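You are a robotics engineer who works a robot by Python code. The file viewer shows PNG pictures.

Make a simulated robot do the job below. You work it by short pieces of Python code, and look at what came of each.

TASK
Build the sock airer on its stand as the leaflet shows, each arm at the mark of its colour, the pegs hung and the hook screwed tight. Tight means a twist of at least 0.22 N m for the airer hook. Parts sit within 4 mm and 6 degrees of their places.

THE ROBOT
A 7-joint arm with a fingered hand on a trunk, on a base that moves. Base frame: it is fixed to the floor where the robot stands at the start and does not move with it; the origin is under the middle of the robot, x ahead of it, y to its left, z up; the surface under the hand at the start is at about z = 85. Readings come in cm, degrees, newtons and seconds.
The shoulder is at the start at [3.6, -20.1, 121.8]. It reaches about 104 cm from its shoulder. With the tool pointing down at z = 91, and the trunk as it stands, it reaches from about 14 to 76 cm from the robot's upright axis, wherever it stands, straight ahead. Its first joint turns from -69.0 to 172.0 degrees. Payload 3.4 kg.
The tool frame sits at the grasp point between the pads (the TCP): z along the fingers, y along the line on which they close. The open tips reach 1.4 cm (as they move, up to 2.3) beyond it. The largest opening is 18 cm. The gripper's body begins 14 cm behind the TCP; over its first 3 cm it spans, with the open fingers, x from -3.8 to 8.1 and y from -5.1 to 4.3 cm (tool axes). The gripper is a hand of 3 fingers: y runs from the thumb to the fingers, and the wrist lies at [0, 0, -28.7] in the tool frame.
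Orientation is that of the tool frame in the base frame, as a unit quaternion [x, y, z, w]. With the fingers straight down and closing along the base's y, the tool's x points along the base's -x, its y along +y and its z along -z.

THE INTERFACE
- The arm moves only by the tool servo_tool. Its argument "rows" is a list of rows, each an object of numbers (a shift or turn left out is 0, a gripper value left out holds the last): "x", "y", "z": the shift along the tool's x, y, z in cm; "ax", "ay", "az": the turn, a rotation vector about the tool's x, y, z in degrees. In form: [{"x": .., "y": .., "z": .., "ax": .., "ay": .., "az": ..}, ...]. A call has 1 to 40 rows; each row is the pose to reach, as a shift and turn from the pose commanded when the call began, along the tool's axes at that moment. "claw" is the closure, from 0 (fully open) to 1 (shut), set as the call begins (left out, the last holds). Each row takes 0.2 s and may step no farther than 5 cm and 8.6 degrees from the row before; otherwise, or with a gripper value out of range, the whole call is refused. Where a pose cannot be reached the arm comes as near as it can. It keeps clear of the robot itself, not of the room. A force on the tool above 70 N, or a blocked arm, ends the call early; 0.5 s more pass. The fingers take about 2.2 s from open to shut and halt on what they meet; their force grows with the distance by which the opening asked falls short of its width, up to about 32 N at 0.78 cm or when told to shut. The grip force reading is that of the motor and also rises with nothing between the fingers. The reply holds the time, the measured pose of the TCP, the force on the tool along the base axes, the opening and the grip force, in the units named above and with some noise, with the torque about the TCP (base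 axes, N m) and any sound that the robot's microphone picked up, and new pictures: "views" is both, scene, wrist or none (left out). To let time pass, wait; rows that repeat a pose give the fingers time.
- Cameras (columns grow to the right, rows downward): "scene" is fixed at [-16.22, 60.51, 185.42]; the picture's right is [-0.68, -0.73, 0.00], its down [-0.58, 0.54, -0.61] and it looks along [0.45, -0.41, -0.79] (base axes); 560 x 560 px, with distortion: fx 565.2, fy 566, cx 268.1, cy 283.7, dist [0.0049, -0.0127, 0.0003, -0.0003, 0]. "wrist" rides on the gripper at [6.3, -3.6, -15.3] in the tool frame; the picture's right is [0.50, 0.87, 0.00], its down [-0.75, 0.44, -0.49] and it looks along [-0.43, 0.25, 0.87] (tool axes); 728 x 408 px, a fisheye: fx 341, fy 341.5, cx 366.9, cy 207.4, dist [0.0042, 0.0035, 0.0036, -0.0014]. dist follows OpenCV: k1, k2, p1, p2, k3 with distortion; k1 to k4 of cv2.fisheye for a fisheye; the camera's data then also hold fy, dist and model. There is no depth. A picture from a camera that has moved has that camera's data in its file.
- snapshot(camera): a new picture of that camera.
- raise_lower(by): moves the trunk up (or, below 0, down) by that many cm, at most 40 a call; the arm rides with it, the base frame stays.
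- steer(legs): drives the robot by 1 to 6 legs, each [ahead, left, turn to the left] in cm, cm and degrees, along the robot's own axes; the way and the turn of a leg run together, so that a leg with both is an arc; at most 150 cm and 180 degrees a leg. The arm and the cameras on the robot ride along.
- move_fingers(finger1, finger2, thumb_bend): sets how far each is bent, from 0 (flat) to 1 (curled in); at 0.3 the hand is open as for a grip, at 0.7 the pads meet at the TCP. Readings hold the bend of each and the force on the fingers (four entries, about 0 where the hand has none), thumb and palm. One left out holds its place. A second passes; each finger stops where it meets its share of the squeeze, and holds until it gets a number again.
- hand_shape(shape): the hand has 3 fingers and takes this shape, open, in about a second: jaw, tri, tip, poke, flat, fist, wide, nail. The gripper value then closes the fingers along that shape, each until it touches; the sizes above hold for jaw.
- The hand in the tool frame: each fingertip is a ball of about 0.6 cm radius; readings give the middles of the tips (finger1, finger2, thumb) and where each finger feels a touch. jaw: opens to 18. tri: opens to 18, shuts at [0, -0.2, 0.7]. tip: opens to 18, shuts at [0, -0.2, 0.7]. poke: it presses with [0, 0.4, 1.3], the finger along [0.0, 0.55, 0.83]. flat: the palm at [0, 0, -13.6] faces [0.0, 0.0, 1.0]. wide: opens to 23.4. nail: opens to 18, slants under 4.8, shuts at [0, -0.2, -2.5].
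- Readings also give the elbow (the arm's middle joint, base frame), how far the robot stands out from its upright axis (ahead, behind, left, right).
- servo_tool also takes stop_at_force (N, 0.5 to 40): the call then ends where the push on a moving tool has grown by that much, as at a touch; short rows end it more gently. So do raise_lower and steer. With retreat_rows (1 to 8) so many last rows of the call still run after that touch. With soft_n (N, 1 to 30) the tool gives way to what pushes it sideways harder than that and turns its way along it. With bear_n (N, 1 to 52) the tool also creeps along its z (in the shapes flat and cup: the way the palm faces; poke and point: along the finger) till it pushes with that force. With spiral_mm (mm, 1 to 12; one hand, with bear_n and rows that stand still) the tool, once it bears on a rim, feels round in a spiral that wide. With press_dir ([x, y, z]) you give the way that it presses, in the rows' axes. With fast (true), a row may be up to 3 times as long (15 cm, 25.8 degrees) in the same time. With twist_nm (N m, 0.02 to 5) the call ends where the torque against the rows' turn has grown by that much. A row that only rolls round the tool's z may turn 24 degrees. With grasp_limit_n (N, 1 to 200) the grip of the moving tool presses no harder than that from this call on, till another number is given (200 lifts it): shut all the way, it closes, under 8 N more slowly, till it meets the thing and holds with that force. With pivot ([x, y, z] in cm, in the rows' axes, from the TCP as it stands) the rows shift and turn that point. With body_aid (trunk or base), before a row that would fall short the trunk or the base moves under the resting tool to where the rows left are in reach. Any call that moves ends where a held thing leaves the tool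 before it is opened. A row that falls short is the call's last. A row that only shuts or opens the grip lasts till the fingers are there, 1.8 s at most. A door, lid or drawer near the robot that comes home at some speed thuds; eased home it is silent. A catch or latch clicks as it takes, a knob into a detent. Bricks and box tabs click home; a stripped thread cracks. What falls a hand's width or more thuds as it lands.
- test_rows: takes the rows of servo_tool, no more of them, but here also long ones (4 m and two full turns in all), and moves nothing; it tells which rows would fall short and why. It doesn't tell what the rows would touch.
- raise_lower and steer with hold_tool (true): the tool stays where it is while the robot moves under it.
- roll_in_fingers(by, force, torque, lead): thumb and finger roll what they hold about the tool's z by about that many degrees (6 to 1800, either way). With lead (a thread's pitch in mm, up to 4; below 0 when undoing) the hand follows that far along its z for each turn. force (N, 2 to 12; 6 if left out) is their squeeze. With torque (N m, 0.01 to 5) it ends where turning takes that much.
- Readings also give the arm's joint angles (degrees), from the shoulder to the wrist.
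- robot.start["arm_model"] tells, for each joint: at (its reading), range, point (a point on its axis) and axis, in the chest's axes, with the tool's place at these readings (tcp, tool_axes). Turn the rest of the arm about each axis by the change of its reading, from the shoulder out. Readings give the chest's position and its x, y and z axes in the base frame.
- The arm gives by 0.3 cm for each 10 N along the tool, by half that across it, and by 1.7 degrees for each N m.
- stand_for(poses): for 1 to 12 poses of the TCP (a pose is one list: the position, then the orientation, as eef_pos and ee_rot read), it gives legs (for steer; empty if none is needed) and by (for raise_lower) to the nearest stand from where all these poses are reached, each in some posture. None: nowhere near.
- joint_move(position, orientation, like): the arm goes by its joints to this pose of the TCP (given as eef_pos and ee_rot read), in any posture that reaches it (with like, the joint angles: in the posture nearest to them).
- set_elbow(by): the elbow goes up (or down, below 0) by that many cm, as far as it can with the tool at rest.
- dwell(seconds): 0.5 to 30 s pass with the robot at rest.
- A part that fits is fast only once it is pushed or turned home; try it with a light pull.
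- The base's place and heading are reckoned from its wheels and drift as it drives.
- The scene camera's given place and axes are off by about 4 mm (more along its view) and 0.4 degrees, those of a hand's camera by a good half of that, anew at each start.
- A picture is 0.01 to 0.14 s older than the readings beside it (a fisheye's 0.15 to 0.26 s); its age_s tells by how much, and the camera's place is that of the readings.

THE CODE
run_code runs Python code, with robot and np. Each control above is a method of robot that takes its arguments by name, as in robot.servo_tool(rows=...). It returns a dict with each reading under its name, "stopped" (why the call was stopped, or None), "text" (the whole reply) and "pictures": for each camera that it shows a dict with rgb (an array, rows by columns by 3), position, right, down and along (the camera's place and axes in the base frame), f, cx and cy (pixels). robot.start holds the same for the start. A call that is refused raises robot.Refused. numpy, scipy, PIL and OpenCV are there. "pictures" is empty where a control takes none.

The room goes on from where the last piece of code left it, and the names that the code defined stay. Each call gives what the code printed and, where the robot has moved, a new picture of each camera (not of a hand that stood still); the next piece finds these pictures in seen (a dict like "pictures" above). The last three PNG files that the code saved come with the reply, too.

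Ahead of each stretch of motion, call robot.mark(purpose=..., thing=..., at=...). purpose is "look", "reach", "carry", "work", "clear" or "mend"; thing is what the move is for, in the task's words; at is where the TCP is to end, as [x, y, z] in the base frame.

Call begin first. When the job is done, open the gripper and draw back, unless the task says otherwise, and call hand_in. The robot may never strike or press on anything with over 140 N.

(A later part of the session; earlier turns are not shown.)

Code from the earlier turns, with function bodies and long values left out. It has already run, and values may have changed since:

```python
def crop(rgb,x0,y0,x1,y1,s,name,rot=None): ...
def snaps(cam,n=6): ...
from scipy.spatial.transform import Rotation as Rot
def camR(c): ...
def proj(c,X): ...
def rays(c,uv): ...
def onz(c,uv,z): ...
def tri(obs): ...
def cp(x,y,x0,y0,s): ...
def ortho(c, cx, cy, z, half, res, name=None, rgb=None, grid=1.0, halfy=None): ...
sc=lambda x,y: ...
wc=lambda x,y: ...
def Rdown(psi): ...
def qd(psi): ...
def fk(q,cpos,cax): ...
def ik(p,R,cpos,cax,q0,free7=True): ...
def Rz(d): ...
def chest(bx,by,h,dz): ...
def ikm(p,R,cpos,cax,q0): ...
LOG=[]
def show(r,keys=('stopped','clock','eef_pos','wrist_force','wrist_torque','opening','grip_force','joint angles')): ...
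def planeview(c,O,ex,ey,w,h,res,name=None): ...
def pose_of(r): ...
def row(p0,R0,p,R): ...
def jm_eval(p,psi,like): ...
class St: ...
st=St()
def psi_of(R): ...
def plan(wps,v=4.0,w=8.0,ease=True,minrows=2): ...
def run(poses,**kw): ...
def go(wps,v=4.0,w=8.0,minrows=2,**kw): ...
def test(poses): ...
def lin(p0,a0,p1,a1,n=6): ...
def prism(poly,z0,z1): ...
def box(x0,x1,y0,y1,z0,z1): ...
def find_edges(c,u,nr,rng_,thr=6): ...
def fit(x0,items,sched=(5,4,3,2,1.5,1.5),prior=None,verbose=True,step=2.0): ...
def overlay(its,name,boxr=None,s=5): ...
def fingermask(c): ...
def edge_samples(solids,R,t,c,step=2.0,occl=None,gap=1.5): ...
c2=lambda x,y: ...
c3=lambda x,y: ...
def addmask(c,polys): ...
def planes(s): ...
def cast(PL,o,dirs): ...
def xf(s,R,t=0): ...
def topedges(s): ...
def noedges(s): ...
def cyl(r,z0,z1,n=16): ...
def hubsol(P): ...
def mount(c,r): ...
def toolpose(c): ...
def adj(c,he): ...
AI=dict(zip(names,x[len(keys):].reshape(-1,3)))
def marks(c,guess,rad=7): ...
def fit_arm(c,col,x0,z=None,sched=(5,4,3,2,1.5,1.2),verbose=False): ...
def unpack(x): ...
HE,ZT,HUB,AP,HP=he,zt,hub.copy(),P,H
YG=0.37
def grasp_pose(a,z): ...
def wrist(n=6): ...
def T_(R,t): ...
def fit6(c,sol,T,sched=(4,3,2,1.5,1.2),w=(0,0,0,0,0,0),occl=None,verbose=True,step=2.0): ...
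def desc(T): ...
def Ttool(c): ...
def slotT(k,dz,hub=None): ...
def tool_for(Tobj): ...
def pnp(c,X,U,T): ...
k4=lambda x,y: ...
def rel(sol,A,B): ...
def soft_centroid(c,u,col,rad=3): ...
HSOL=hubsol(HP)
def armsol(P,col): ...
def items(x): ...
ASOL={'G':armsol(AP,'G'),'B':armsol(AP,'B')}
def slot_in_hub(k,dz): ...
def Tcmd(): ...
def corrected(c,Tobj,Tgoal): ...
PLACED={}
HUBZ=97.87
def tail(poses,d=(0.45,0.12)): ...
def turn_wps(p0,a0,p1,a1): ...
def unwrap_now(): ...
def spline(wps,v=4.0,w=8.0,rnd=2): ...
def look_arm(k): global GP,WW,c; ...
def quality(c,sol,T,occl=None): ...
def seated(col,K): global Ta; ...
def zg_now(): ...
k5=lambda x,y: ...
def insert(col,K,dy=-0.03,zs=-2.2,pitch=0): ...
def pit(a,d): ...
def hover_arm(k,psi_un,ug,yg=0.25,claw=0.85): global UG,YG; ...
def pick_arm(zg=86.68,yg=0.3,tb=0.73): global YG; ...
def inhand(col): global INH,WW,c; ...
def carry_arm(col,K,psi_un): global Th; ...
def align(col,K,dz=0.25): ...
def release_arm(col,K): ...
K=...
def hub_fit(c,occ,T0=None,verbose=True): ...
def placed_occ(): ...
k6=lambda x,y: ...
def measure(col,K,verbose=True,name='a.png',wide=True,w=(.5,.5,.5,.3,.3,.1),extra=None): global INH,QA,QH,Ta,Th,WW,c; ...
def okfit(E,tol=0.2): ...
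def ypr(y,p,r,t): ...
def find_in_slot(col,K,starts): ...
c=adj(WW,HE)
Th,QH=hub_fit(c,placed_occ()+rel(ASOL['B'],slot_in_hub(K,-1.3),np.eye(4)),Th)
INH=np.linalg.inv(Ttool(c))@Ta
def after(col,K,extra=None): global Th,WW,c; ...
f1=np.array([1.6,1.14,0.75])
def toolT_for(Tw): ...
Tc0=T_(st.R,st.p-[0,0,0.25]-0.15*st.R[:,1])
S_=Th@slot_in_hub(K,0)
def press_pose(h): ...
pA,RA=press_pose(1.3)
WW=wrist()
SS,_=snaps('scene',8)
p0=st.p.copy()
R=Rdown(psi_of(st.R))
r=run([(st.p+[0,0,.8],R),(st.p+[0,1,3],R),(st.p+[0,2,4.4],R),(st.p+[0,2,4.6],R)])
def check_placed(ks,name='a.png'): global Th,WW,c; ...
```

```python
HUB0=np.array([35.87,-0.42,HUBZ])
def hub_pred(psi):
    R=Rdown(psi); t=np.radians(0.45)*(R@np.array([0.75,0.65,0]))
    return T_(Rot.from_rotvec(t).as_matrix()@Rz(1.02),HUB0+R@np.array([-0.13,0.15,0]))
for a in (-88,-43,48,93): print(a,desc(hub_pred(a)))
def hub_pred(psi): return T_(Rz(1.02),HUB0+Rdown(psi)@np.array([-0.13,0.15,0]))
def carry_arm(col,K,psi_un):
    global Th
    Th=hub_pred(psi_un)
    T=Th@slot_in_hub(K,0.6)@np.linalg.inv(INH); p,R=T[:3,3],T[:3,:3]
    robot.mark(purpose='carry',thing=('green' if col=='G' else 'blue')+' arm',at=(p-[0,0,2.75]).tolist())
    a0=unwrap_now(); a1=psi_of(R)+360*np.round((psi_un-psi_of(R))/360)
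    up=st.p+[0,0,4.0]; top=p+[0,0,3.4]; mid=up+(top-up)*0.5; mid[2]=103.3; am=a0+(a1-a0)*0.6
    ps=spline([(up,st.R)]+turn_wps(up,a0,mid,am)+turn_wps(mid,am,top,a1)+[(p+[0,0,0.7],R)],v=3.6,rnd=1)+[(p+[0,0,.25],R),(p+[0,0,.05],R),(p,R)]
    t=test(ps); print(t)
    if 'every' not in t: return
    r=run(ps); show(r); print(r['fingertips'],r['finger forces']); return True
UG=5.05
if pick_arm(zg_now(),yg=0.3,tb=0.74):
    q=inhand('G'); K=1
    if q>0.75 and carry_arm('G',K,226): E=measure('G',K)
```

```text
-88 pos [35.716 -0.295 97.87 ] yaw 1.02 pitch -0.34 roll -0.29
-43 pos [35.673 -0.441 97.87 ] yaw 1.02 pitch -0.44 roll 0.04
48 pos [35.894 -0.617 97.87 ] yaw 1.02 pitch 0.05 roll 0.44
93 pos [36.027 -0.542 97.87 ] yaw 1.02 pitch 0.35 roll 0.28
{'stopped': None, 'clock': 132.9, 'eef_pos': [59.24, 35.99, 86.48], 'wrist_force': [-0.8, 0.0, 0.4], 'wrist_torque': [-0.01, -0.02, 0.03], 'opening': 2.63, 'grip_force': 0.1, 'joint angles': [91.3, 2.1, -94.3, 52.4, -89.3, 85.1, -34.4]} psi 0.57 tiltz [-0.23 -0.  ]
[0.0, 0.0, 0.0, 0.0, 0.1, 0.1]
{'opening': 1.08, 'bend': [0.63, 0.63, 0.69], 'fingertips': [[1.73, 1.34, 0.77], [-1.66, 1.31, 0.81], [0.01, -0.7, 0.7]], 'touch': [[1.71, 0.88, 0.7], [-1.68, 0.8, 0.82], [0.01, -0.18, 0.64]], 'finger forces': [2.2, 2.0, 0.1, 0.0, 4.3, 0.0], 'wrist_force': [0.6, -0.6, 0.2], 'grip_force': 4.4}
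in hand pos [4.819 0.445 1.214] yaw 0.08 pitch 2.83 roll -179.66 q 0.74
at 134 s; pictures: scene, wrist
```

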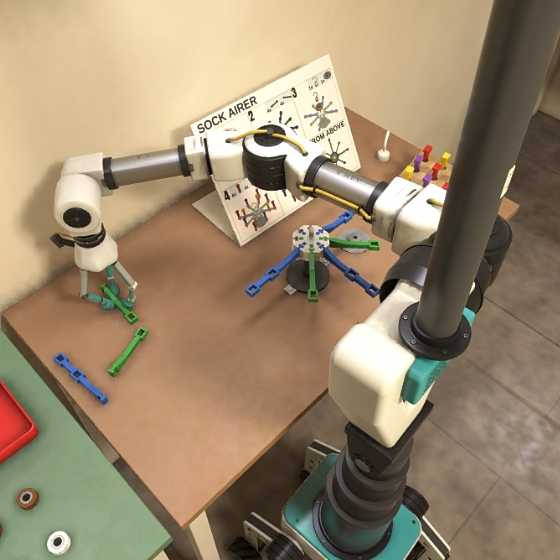

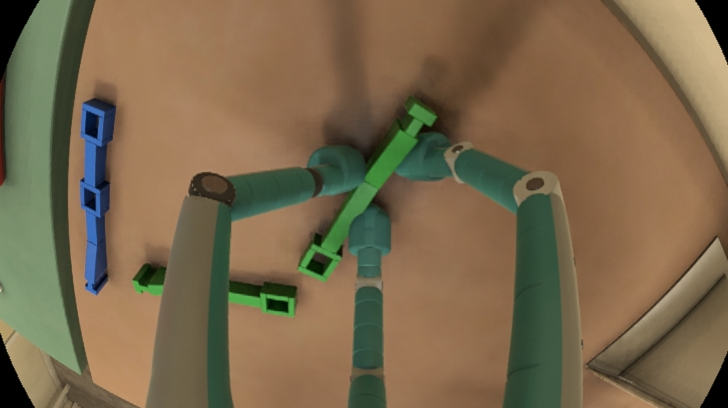

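```python
def inhand(col,new=True):
    global WW,c,INH
    if new: WW=wrist()
    c=adj(WW,HE); best=None
    for du in (0,-.25,.25,-.45):
        T1=Ttool(c)@ypr(0.4,0,-177,[UG+du,0.42,1.45])
        T=fit6(c,ASOL[col],T1,sched=(5,4,3),step=1.5,w=(.5,.5,30,1,10,.1),verbose=False)
        T=fit6(c,ASOL[col],T,sched=(2,1.5,1.2,1.2),step=1.0,w=(.5,.5,.5,.3,.3,.1),verbose=False); q=quality(c,ASOL[col],T)
        if best is None or q>best[0]: best=(q,T)
        if q>0.88: break
    q,T=best; INH=np.linalg.inv(Ttool(c))@T; print('in hand',desc(INH),'q %.2f'%q); return q
q=inhand('G',False)
if q>0.8 and carry_arm('G',K,226): E=measure('G',K)
```

```text
in hand pos [4.722 0.465 1.298] yaw 0.63 pitch 0.55 roll -179.67 q 0.90
every row is in reach
{'stopped': None, 'clock': 138.9, 'eef_pos': [41.37, 4.88, 99.73], 'wrist_force': [-0.2, -1.2, 0.3], 'wrist_torque': [0.02, 0.03, 0.0], 'opening': 1.07, 'grip_force': 4.0, 'joint angles': [106.4, 56.8, -93.0, 117.2, -80.0, 93.2, 110.0]} psi -133.59 tiltz [-0.06  0.72]
[[1.68, 1.21, 0.66], [-1.68, 1.26, 0.81], [0.01, -0.7, 0.7]] [2.0, 2.0, 0.0, 0.0, 4.2, 0.0]
hub pos [35.786 -0.223 97.757] yaw 1.02 pitch 0.49 roll -0.40 q 1.00
in hand pos [4.73  0.471 1.376] yaw 0.75 pitch 0.68 roll -178.41 q 0.87
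arm in slot frame pos [-0.17   0.057  0.597] yaw -0.38 pitch 0.44 roll 1.08
at 139 s; pictures: scene, wrist, a.png
```

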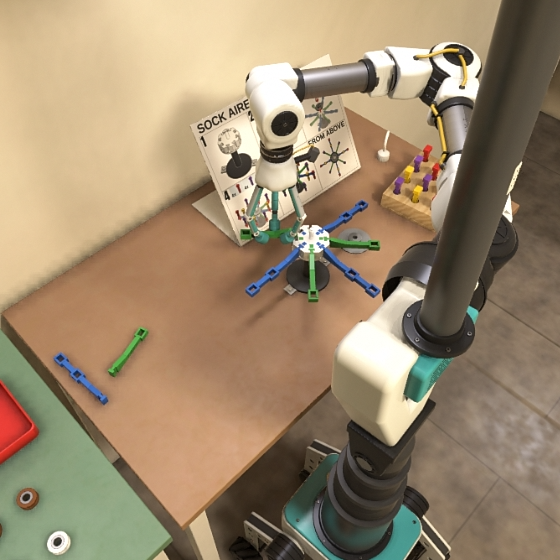

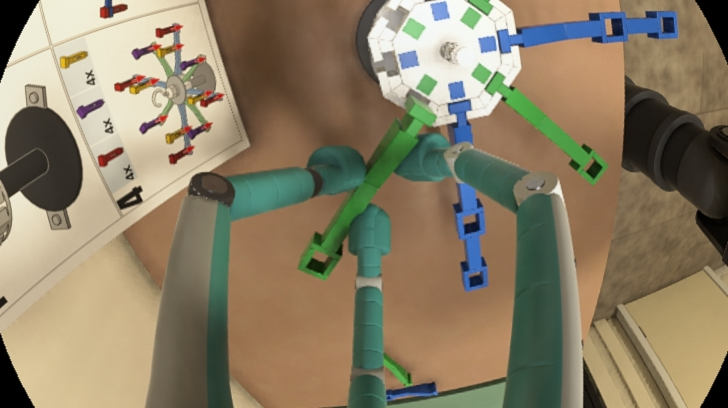

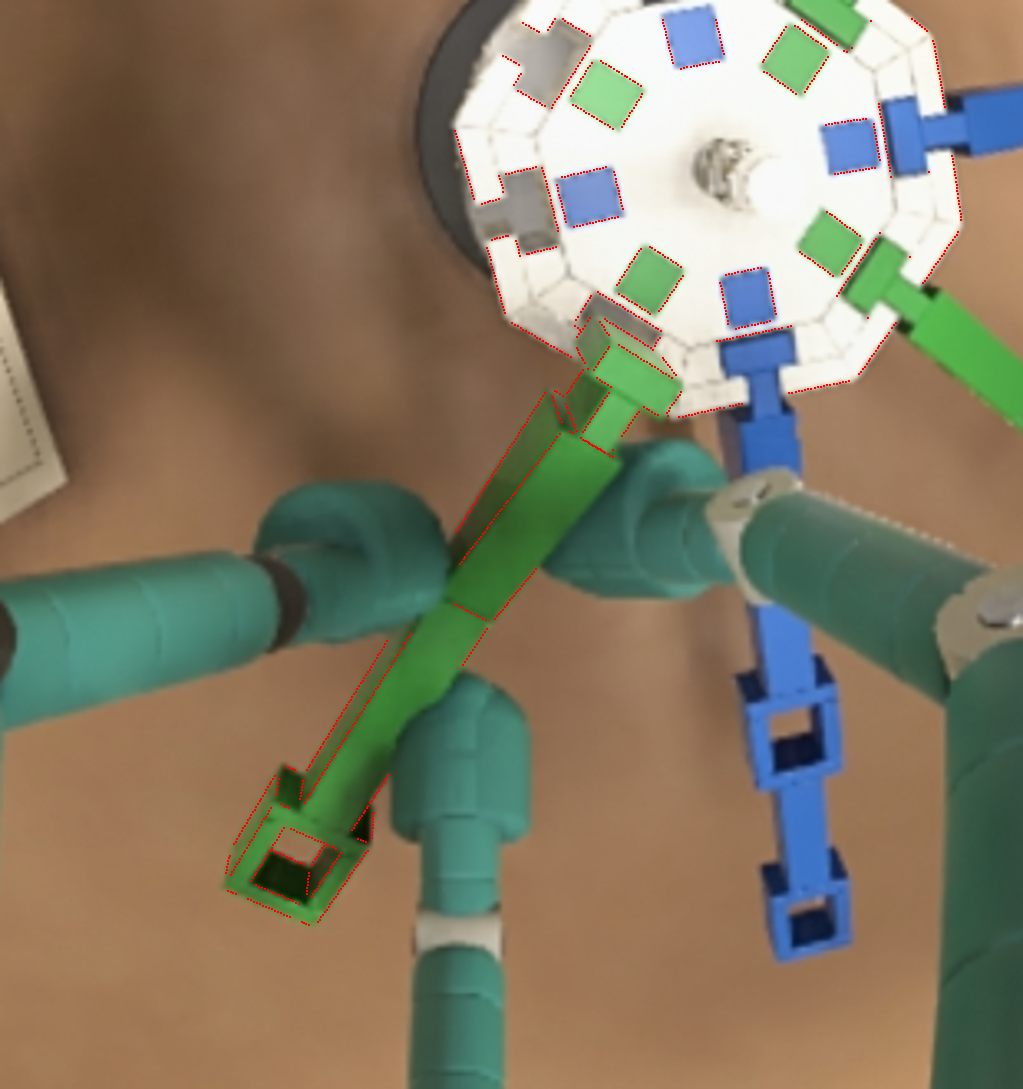

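```python
E=align('G',K)
if okfit(E,0.15):
    insert('G',K,dy=0,zs=-2.25,pitch=0.3); E=after('G',K)
```

```text
{'stopped': None, 'clock': 139.8, 'eef_pos': [41.18, 4.71, 99.43], 'wrist_force': [-1.3, 0.8, 0.4], 'wrist_torque': [-0.01, 0.0, -0.02], 'opening': 1.07, 'grip_force': 4.2, 'joint angles': [105.8, 56.9, -93.1, 116.8, -79.8, 93.2, 108.8]} psi -132.87 tiltz [-0.98  0.82]
hub pos [35.907 -0.226 97.922] yaw 1.03 pitch 0.62 roll -0.27 q 1.00
in hand pos [4.695 0.501 1.539] yaw 0.89 pitch -0.01 roll -178.01 q 0.86
arm in slot frame pos [-0.052  0.025  0.001] yaw 0.20 pitch 0.60 roll 0.90
{'stopped': None, 'clock': 141.9, 'eef_pos': [41.08, 4.83, 97.0], 'wrist_force': [0.6, -0.4, 0.2], 'wrist_torque': [0.01, -0.02, -0.01], 'opening': 1.0, 'grip_force': 4.7, 'joint angles': [102.4, 57.5, -94.2, 116.8, -82.0, 90.4, 108.4]} psi -133.33 tiltz [-1.76  1.49]
[[1.68, 1.21, 0.66], [-1.68, 1.26, 0.81], [0.01, -0.7, 0.7]] [2.3, 1.9, 0.1, 0.1, 4.2, 0.0]
n 563 med|e| 0.14 inl 0.91
seated? pos [-0.088 -0.099 -2.428] yaw -0.43 pitch -0.16 roll 0.02 q 0.87
at 142 s; pictures: scene, wrist, a.png
```

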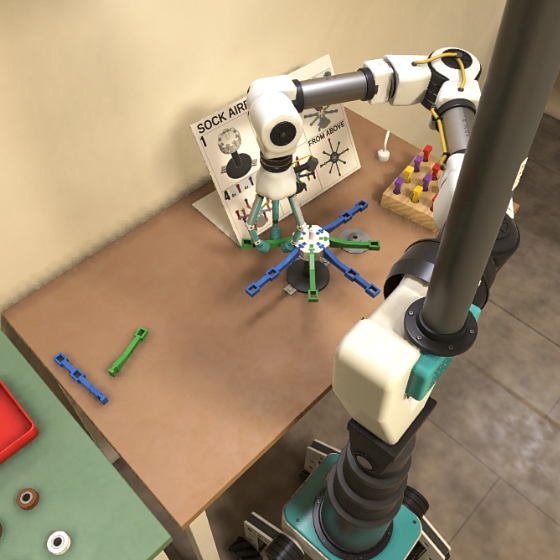

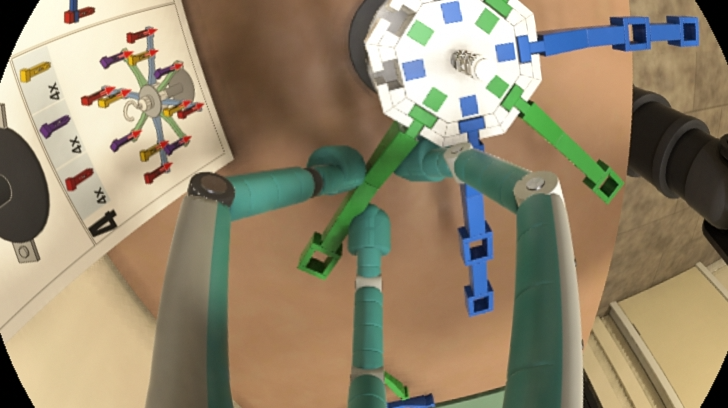

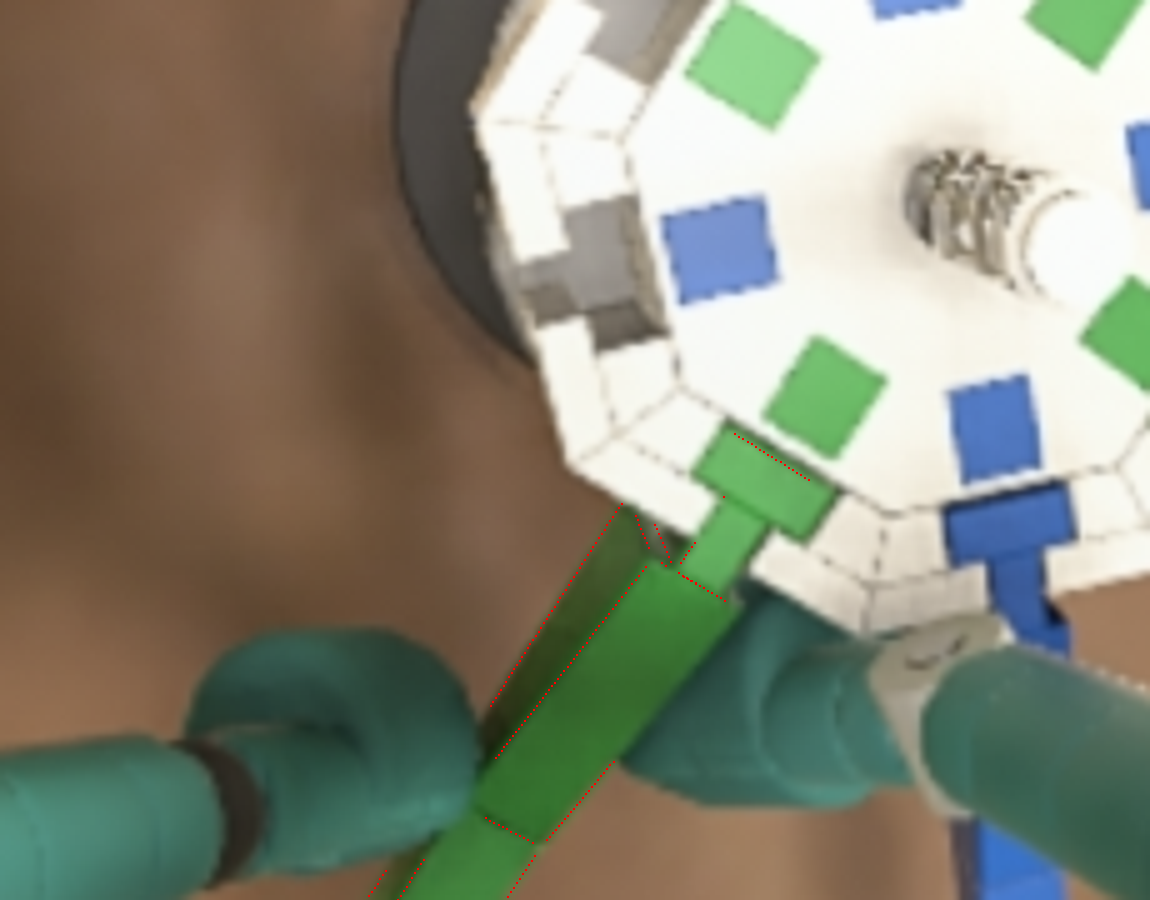

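```python
def release_arm(col,K):
    PLACED[K]=(col,slot_in_hub(K,-2.12)@ypr(0,-2.3,0,[0,0,0]))
    robot.mark(purpose='clear',thing=('green' if col=='G' else 'blue')+' arm',at=(st.p+[0,0,6.5]).tolist())
    y=st.R[:,1].copy(); x=st.R[:,0].copy(); y[2]=x[2]=0
    r=robot.move_fingers(thumb_bend=0.62); st.r=r; print(r['fingertips'],r['finger forces'])
    R=Rdown(psi_of(st.R)); Rm=Rot.from_rotvec(0.5*Rot.from_matrix(R@st.R.T).as_rotvec()).as_matrix()@st.R
    b=st.p+0.55*y-0.1*x
    r=run([(b+[0,0,.15],st.R),(b+[0,0,1.3],st.R),(b+[0,0,3.4],Rm),(b+[0,0,5.7],R),(b+[0,0,6.8],R)]); show(r)
release_arm('G',1)
check_placed([1,2],'b.png')
hover_arm('B3',185,4.8)
```

```text
[[1.55, 1.19, 0.75], [-1.7, 0.92, 0.74], [-0.01, -2.31, 0.69]] [1.2, 0.2, 0.0, 0.0, 0.0, 0.1]
{'stopped': None, 'clock': 144.4, 'eef_pos': [40.94, 5.21, 103.79], 'wrist_force': [-0.1, -0.1, 0.5], 'wrist_torque': [-0.05, -0.01, -0.05], 'opening': 2.16, 'grip_force': 0.1, 'joint angles': [108.0, 55.4, -90.0, 116.3, -77.3, 97.1, 110.9]} psi -133.44 tiltz [0.06 0.15]
hub pos [35.79  -0.4   98.021] yaw 0.98 pitch 0.03 roll -0.40 q 0.99
1 pos [-0.039 -0.088 -2.412] yaw -0.17 pitch -1.85 roll -0.66 q 0.84
2 pos [-0.075 -0.048 -2.393] yaw -0.14 pitch -1.89 roll 0.17 q 0.84
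every row is in reach
{'stopped': None, 'clock': 148.8, 'eef_pos': [45.26, 50.89, 90.96], 'wrist_force': [0.0, -0.1, 0.1], 'wrist_torque': [-0.01, 0.01, 0.01], 'opening': 2.78, 'grip_force': 0.2, 'joint angles': [97.7, -15.5, -100.6, 53.1, -79.4, 83.1, 158.4]} psi -174.96 tiltz [-0.23  0.1 ]
[0.64, 0.64, 0.64] [[1.72, 1.03, 0.62], [-1.78, 0.97, 0.71], [-0.01, -2.04, 0.72]]
B3 was [ 40.52   50.331 185.117] now [ 40.434  50.574 185.212  85.259] quality 0.83
at 149 s; pictures: scene, wrist, b.png, a.png
```

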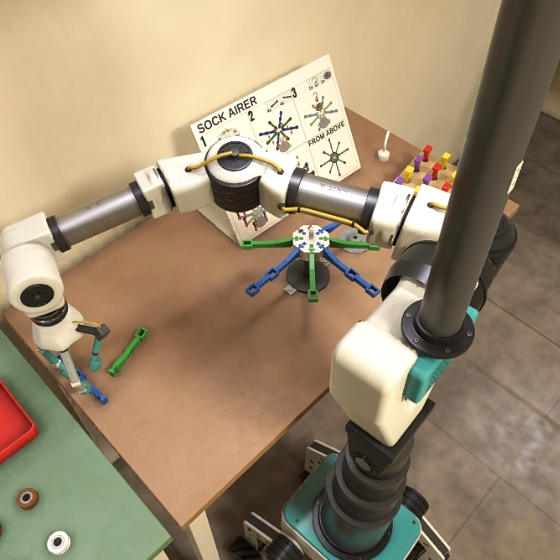

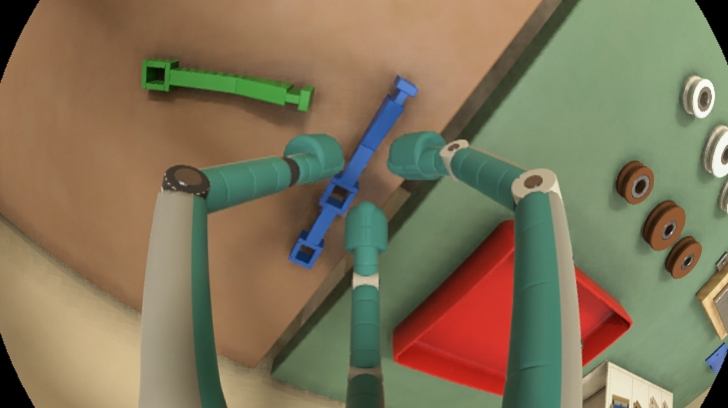

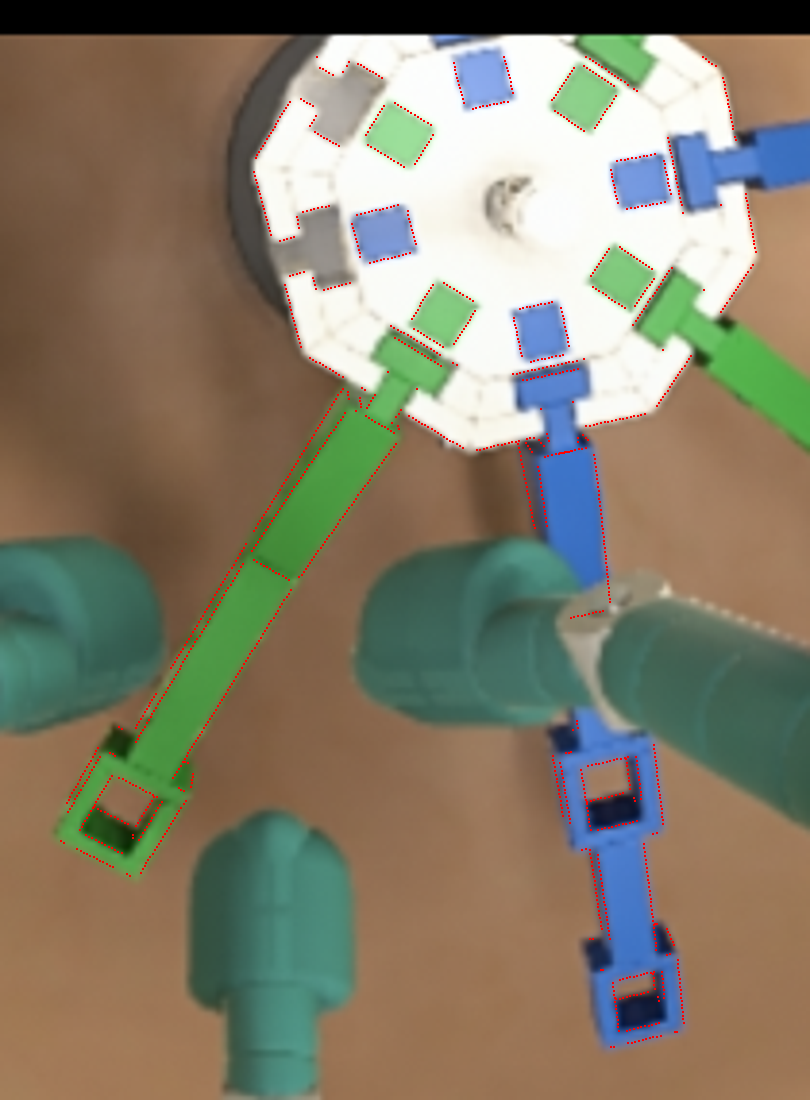

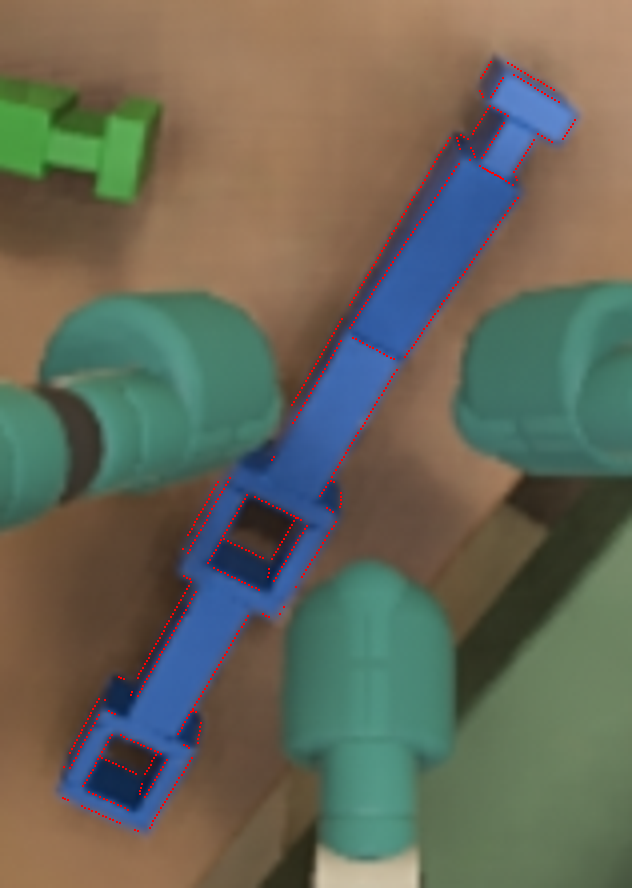

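```python
def pick_arm(zg=86.68,yg=0.3,tb=0.73):
    global YG; YG=yg
    k,x=GP; p,R=grasp_pose(x[:3],zg); off=st.p-c['tp'][0]; print('off',off); p[:2]+=off[:2]
    z0=st.p[2]-zg
    r=run([(p+[0,0,z0-1.0],R),(p+[0,0,2.2],R)],views='none')
    r=run([(p+[0,0,d],R) for d in (1.7,1.2,0.7,0.3,0.08,0)],stop_at_force=6); show(r); print(r['finger forces'])
    if r['stopped']: return False
    r=robot.move_fingers(thumb_bend=tb); st.r=r; print({a:r.get(a) for a in ('opening','bend','fingertips','touch','finger forces','wrist_force','grip_force')})
    return r['finger forces'][4]>3
UG=4.8
if pick_arm(zg_now()):
    q=inhand('B'); K=0
    if q>0.8 and carry_arm('B',K,181): E=measure('B',K)
```

```text
off [-0.17   0.088  0.112]
{'stopped': None, 'clock': 151.2, 'eef_pos': [45.25, 51.44, 86.77], 'wrist_force': [-0.5, 0.8, -0.6], 'wrist_torque': [0.01, 0.02, -0.03], 'opening': 2.78, 'grip_force': 0.0, 'joint angles': [94.1, -16.6, -102.8, 51.5, -81.1, 80.2, 158.1]} psi -174.96 tiltz [-0.23  0.1 ]
[0.0, 0.0, 0.0, 0.0, 0.0, 0.1]
{'opening': 1.05, 'bend': [0.63, 0.63, 0.69], 'fingertips': [[1.69, 1.34, 0.76], [-1.68, 1.27, 0.82], [0.02, -0.56, 0.67]], 'touch': [[1.74, 0.85, 0.69], [-1.82, 0.77, 0.67], [0.01, -0.16, 0.76]], 'finger forces': [2.3, 2.3, 0.0, 0.1, 4.5, 0.0], 'wrist_force': [0.2, 0.2, 0.4], 'grip_force': 4.7}
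in hand pos [4.858 0.488 1.613] yaw 0.73 pitch -0.18 roll -179.06 q 0.91
every row is in reach
{'stopped': None, 'clock': 157.9, 'eef_pos': [43.74, -0.59, 99.86], 'wrist_force': [-0.4, 0.2, 0.5], 'wrist_torque': [0.02, 0.01, 0.02], 'opening': 1.05, 'grip_force': 4.4, 'joint angles': [108.7, 63.2, -97.6, 113.5, -80.7, 92.6, 144.4]} psi -178.40 tiltz [-0.13  0.8 ]
[[1.69, 1.34, 0.76], [-1.67, 1.27, 0.71], [0.02, -0.56, 0.67]] [2.2, 2.2, 0.0, 0.1, 4.4, 0.1]
hub pos [36.056 -0.197 97.905] yaw 1.01 pitch 0.66 roll 0.04 q 1.00
in hand pos [4.838 0.491 1.651] yaw 0.85 pitch -0.75 roll -178.61 q 0.90
arm in slot frame pos [-0.188  0.094  0.43 ] yaw -0.32 pitch 1.15 roll 0.67
at 158 s; pictures: scene, wrist, a.png
```

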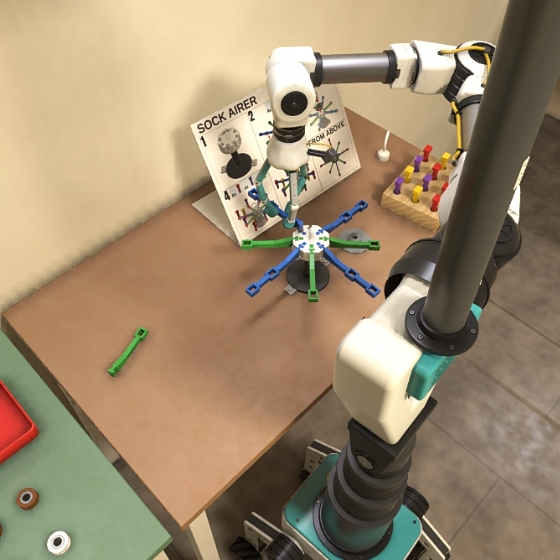

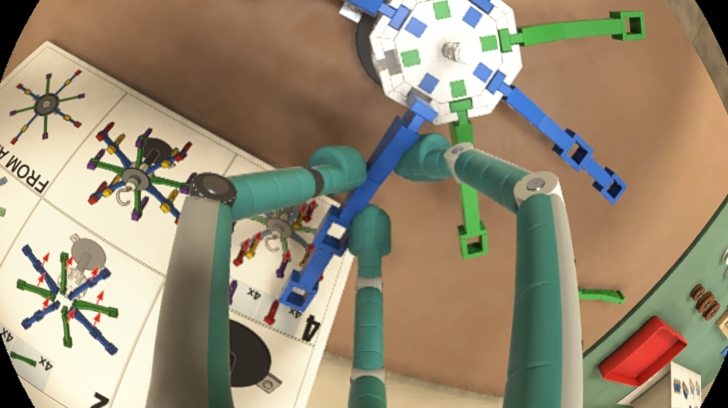

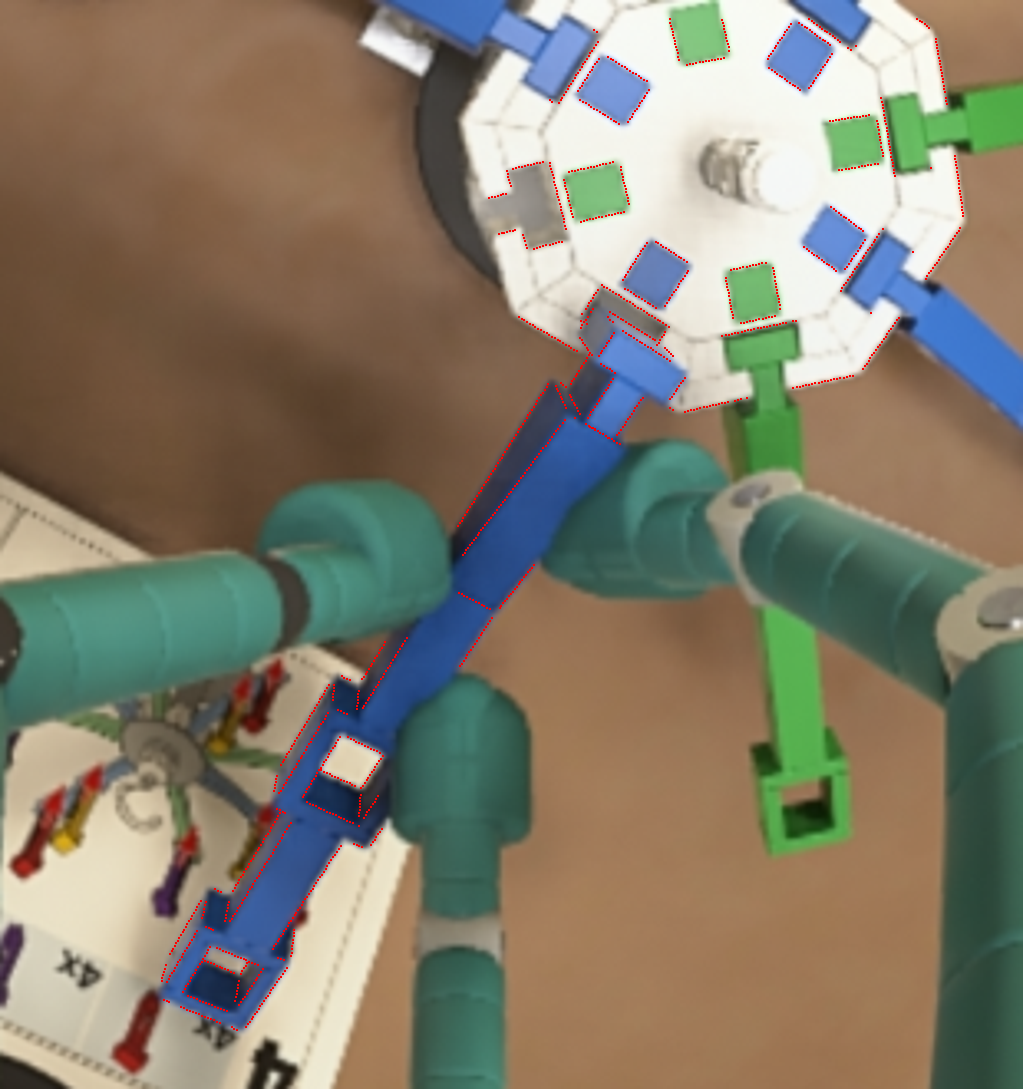

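```python
E=align('B',K,0.2)
if okfit(E,0.15):
    insert('B',K,dy=0,zs=-2.28,pitch=0.3); E=after('B',K)
```

```text
{'stopped': None, 'clock': 158.8, 'eef_pos': [43.5, -0.36, 99.59], 'wrist_force': [0.5, -0.8, -0.4], 'wrist_torque': [0.03, 0.02, 0.04], 'opening': 1.05, 'grip_force': 4.3, 'joint angles': [108.1, 63.4, -97.6, 113.0, -80.0, 92.2, 143.2]} psi -177.92 tiltz [-1.29  1.7 ]
hub pos [35.861 -0.151 97.929] yaw 1.03 pitch 0.56 roll 0.08 q 1.00
in hand pos [4.822 0.496 1.686] yaw 0.85 pitch -0.79 roll -178.54 q 0.92
arm in slot frame pos [-0.059 -0.14   0.224] yaw 0.26 pitch 0.20 roll -0.12
{'stopped': None, 'clock': 160.8, 'eef_pos': [43.52, -0.57, 97.08], 'wrist_force': [1.4, 1.1, 1.0], 'wrist_torque': [-0.01, 0.04, 0.01], 'opening': 1.04, 'grip_force': 4.1, 'joint angles': [105.7, 64.1, -98.4, 113.7, -82.1, 90.0, 143.6]} psi -178.38 tiltz [-1.28  1.59]
[[1.69, 1.34, 0.76], [-1.67, 1.27, 0.71], [0.02, -0.56, 0.67]] [2.3, 2.2, 0.1, 0.0, 4.5, 0.1]
n 715 med|e| 0.16 inl 0.95
seated? pos [-0.035 -0.036 -2.307] yaw -0.22 pitch -0.72 roll 0.24 q 0.89
at 161 s; pictures: scene, wrist, a.png
```

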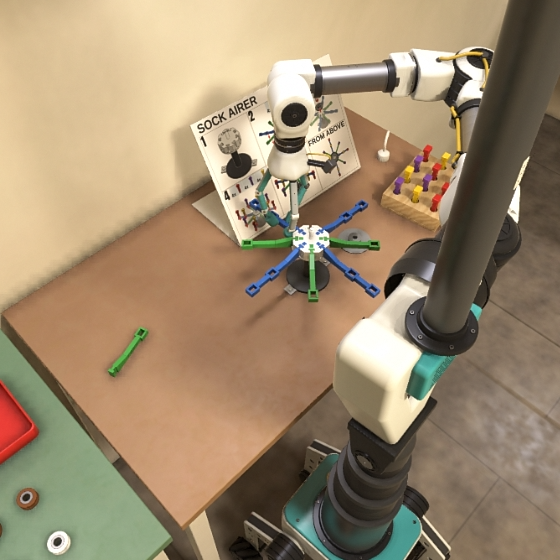

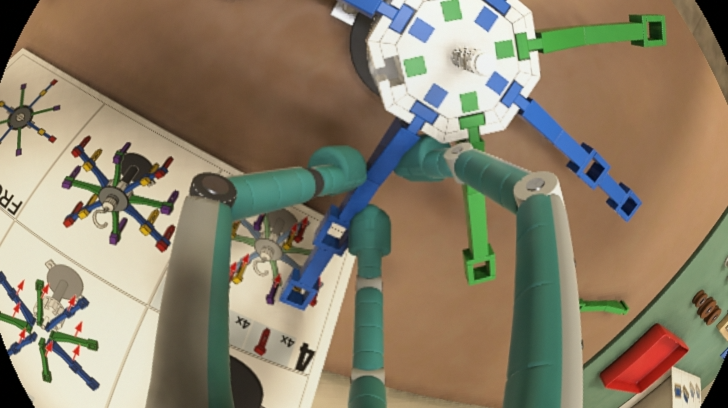

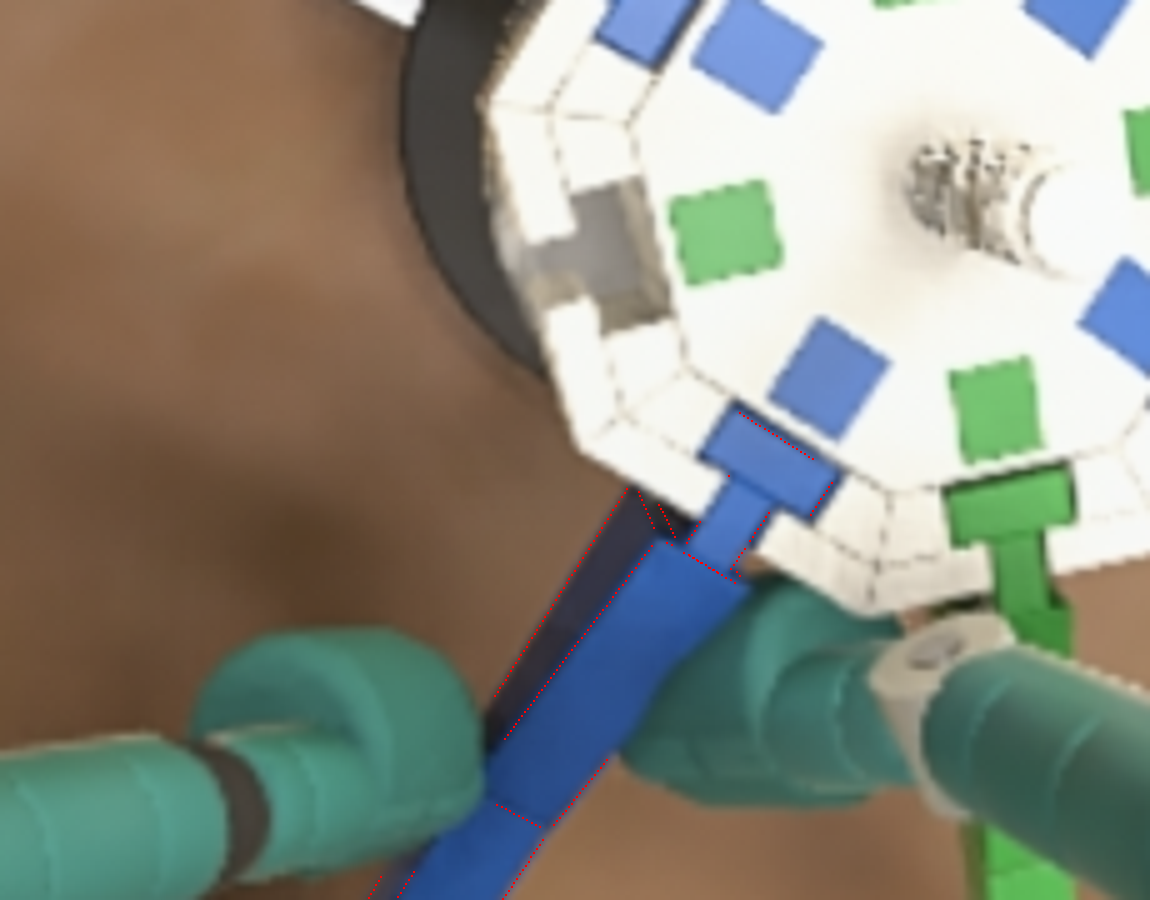

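```python
tg={'slot7':([41.3,-5.9,98],136),'cap':([36,-16.3,87.5],90),'hook':([46.5,-38.5,88],90),'hubtop':([36,-.4,103],0),'pegNL':([28,-34.5,93],0),'pegNR':([30,-49,93],0),'pegFL':([37.5,-33,93],0),'pegFR':([40,-47.5,93],0),
 'e0':([52.7,0,104],0),'e2':([35.6,16.4,104],0),'e4':([19,-.7,104],0),'e4low':([19,-.7,98],0),'e6':([36.2,-17.3,98],0),'e3':([26.3,8.9,98],0)}
qn=np.array([100,40,-90,110,-80,90,0.])
for stn in ((-2,0,0,0),(-5,-8,0,0),(-6,-13,0,0)):
    print(stn); cpos,cx_=chest(*stn)
    for k,(p,a) in tg.items():
        q,e=ikm(np.array(p,float),Rdown(a),cpos,cx_,qn); print('  ',k,q.round(0),round(e,2),fk(q,cpos,cx_)[1][3].round(0))
release_arm('B',0)
check_placed([0,1],'b.png')
hover_arm('G2',472,5.0)
```

```text
(-2, 0, 0, 0)
   slot7 [ 107.   37. -100.  110.  -80.   85. -154.] 0.0 [ 33. -41. 129.]
   cap [ 102.   54. -110.  123.  -92.   76. -112.] 0.0 [ 26. -50. 125.]
   hook [  93.   73.  -97.   97.  -91.   83. -156.] 0.0 [ 16. -56. 121.]
   hubtop [114.  29. -98. 113. -73.  85.  -8.] 0.0 [ 35. -36. 134.]
   pegNL [ 51.  96. -50. 132. -89.  86. -53.] 0.0 [  2. -59. 124.]
   pegNR [ 75. 104. -76. 113. -87.  85. -81.] 0.0 [ -4. -58. 125.]
   pegFL [ 116.   79. -116.  118.  -88.   85.  -52.] 0.0 [ 12. -57. 125.]
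   pegFR [ 119.   88. -117.  100.  -89.   89.  -78.] 0.0 [  6. -58. 122.]
   e0 [ 115.   22. -107.   82.  -69.   85.  -34.] 0.0 [ 36. -32. 135.]
   e2 [113.   3. -95.  93. -70.  85.  -2.] 0.0 [ 38. -19. 135.]
   e4 [112.  23. -85. 136. -69.  86.  23.] 0.0 [ 36. -32. 134.]
   e4low [104.  21. -89. 138. -80.  85.  27.] 0.01 [ 38. -31. 129.]
   e6 [ 113.   57. -106.  123.  -80.   85.  -26.] 0.0 [ 24. -51. 129.]
   e3 [104.  11. -92. 117. -80.  85.  16.] 0.0 [ 39. -24. 129.]
(-5, -8, 0, 0)
   slot7 [ 105.   24.  -99.   98.  -79.   85. -153.] 0.0 [ 34. -41. 129.]
   cap [  94.   41. -100.  115.  -93.   82. -106.] 0.0 [ 30. -51. 122.]
   hook [  93.   63.  -97.   96.  -91.   83. -146.] 0.0 [ 19. -61. 121.]
   hubtop [112.  17. -98. 100. -72.  85.  -8.] 0.0 [ 34. -36. 134.]
   pegNL [ 113.   77. -112.  132.  -88.   85.  -37.] 0.0 [ 10. -65. 125.]
   pegNR [ 48.  96. -48. 118. -88.  86. -66.] 0.0 [ -1. -67. 124.]
   pegFL [ 104.   66. -103.  116.  -87.   85.  -41.] 0.0 [ 17. -62. 125.]
   pegFR [ 114.   78. -115.  103.  -87.   85.  -66.] 0.0 [  9. -65. 125.]
   e0 [ 114.    9. -108.   67.  -66.   85.  -36.] 0.0 [ 35. -31. 134.]
   e2 [113.  -8. -97.  75. -69.  86.  -8.] 0.0 [ 34. -19. 134.]
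   e4 [112.  12. -87. 122. -71.  85.  20.] 0.0 [ 35. -33. 135.]
   e4low [104.  10. -90. 124. -80.  85.  23.] 0.0 [ 36. -32. 129.]
   e6 [ 108.   43. -101.  115.  -80.   85.  -19.] 0.0 [ 28. -52. 129.]
   e3 [104.   1. -93. 102. -80.  85.  11.] 0.0 [ 36. -25. 129.]
(-6, -13, 0, 0)
   slot7 [ 105.   16.  -98.   91.  -79.   85. -152.] 0.0 [ 35. -41. 129.]
   cap [  92.   33.  -97.  110.  -94.   83. -103.] 0.0 [ 32. -51. 121.]
   hook [  93.   57.  -97.   96.  -91.   83. -141.] 0.0 [ 21. -63. 121.]
   hubtop [112.   9. -98.  92. -72.  85.  -9.] 0.0 [ 34. -36. 134.]
   pegNL [ 105.   68. -104.  131.  -88.   85.  -27.] 0.0 [ 15. -68. 125.]
   pegNR [ 119.   88. -117.  121.  -90.   89.  -57.] 0.0 [  2. -71. 123.]
   pegFL [ 102.   58. -101.  114.  -87.   85.  -34.] 0.0 [ 20. -64. 125.]
   pegFR [ 108.   73. -108.  105.  -87.   85.  -58.] 0.0 [ 12. -69. 125.]
   e0 [ 112.    1. -108.   58.  -65.   86.  -37.] 0.0 [ 34. -31. 134.]
   e2 [113. -17. -98.  63. -67.  87. -12.] 0.01 [ 32. -19. 134.]
   e4 [118.   5. -93. 115. -68.  80.  17.] 0.0 [ 33. -33. 138.]
   e4low [105.   4. -91. 116. -80.  85.  22.] 0.0 [ 35. -32. 130.]
   e6 [107.  35. -99. 111. -80.  85. -15.] 0.0 [ 30. -52. 129.]
   e3 [104.  -6. -93.  93. -79.  85.   8.] 0.0 [ 35. -26. 129.]
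[[1.6, 1.19, 0.72], [-1.79, 0.99, 0.7], [-0.01, -2.54, 0.8]] [1.2, 0.2, 0.0, 0.1, 0.0, 0.0]
{'stopped': None, 'clock': 163.5, 'eef_pos': [43.51, -0.07, 104.02], 'wrist_force': [0.3, 0.2, -0.1], 'wrist_torque': [0.04, -0.01, -0.01], 'opening': 2.28, 'grip_force': 0.1, 'joint angles': [114.3, 61.3, -97.3, 112.3, -76.6, 96.8, 145.4]} psi -178.51 tiltz [-0.23  0.11]
hub pos [35.985 -0.285 97.948] yaw 0.95 pitch 0.06 roll 0.03 q 1.00
0 pos [ 0.007 -0.009 -2.227] yaw -0.10 pitch -2.44 roll -0.65 q 0.83
1 pos [-0.054 -0.075 -2.398] yaw -0.02 pitch -2.02 roll -0.78 q 0.87
would fall short: row 24, 25, 26, 27, 28, 29, 30, 31, 32, 33, 34, 35, 36, 37, 38, 39, 40 (row 24: joint 3, 7 at its end (1 is at the shoulder); short by 0.6 cm and 138.0 degrees; another posture of the arm reaches the last pose; with body_aid the robot looks for a place from which the rows are in reach)
at 164 s; pictures: scene, wrist, b.png
```

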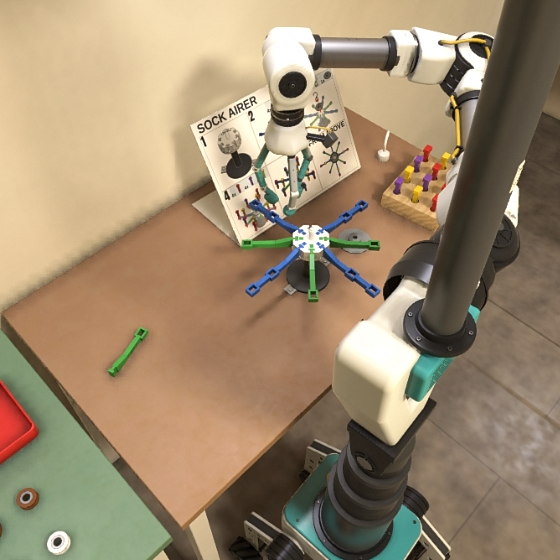

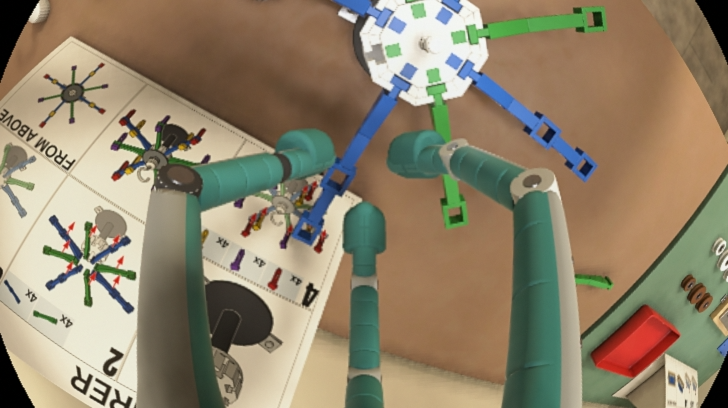

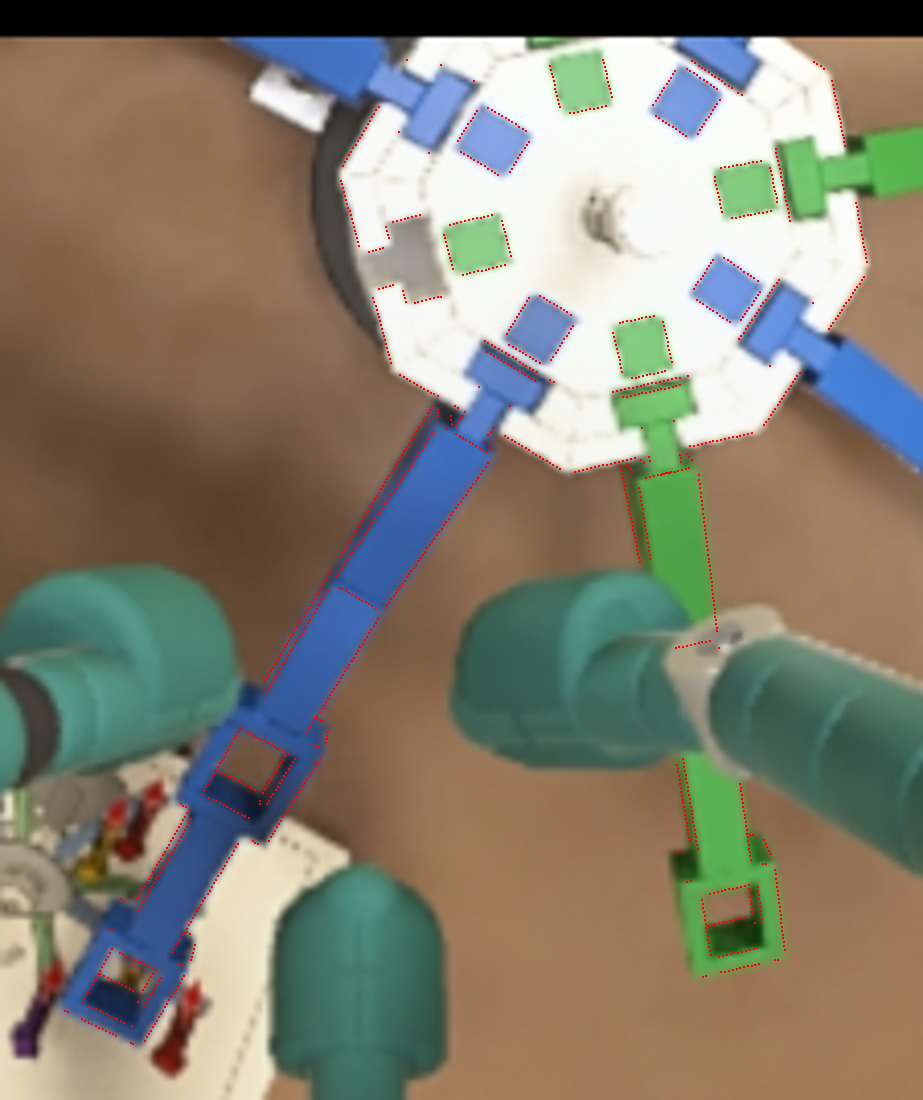

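```python
def rows_of(poses):
    out=[]; prev=np.zeros(3)
    for p,R in poses:
        d=st.R.T@(np.array(p)-st.p); w=np.degrees(Rot.from_matrix(st.R.T@R).as_rotvec()); n=np.linalg.norm(w)
        if n>1e-6:
            w=min([w,w-360*w/n,w+360*w/n],key=lambda v:np.linalg.norm(v-prev))
        prev=w; out.append(dict(x=float(d[0]),y=float(d[1]),z=float(d[2]),ax=float(w[0]),ay=float(w[1]),az=float(w[2])))
    return out
def run(poses,**kw):
    n=len(poses); size=int(np.ceil(n/np.ceil(n/40)))
    for i in range(0,n,size):
        ch=poses[i:i+size]
        r=robot.servo_tool(rows=rows_of(ch),**kw); kw.pop('claw',None)
        st.r=r; LOG.append(r)
        if r['stopped'] or 'bear_n' in kw or 'soft_n' in kw:
            st.p,st.R=pose_of(r)
            if r['stopped']: print('STOPPED',r['stopped']); break
        else: st.p,st.R=np.array(ch[-1][0],float),ch[-1][1]
    return r
def test(poses):
    if len(poses)>40: poses=[poses[int(i)] for i in np.linspace(0,len(poses)-1,40)]
    return robot.test_rows(rows=rows_of(poses))['text'].split('\n')[0]
k='G2'; UG=5.0; YG=0.3
p,R=grasp_pose(AI[k],86.7); h=p+[0,0,4.5]; a0=unwrap_now(); a1=471.8; n=36
ps=[]
for i in range(1,n+1):
    t=i/n; s=t*t*(3-2*t); q=st.p+(h+[0,0,1.5]-st.p)*s; q[2]=st.p[2]+(h[2]+1.5-st.p[2])*np.clip((s-0.45)/0.55,0,1)
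    ps.append((q,Rdown(a0+(a1-a0)*t)))
ps+=[(h+[0,0,.5],R),(h+[0,0,.12],R),(h,R)]
t=test(ps); print(t)
if 'every' in t:
    robot.mark(purpose='reach',thing='green arm',at=p.tolist())
    r=run(ps,claw=0.85,grasp_limit_n=14); show(r); print(r['bend'],r['fingertips']); look_arm(k)
```

```text
every row is in reach
{'stopped': None, 'clock': 171.6, 'eef_pos': [46.98, 41.76, 91.09], 'wrist_force': [-0.3, -0.3, 0.1], 'wrist_torque': [-0.02, -0.03, 0.01], 'opening': 2.74, 'grip_force': 0.1, 'joint angles': [92.7, -0.2, -91.6, 70.4, -90.0, 88.2, -125.2]} psi 111.60 tiltz [-0.09  0.06]
[0.64, 0.64, 0.64] [[1.65, 0.92, 0.66], [-1.7, 1.04, 0.64], [-0.05, -2.04, 0.68]]
G2 was [ 44.615  46.156 111.831] now [ 44.616  46.461 111.46   85.065] quality 0.87
at 172 s; pictures: scene, wrist, a.png
```

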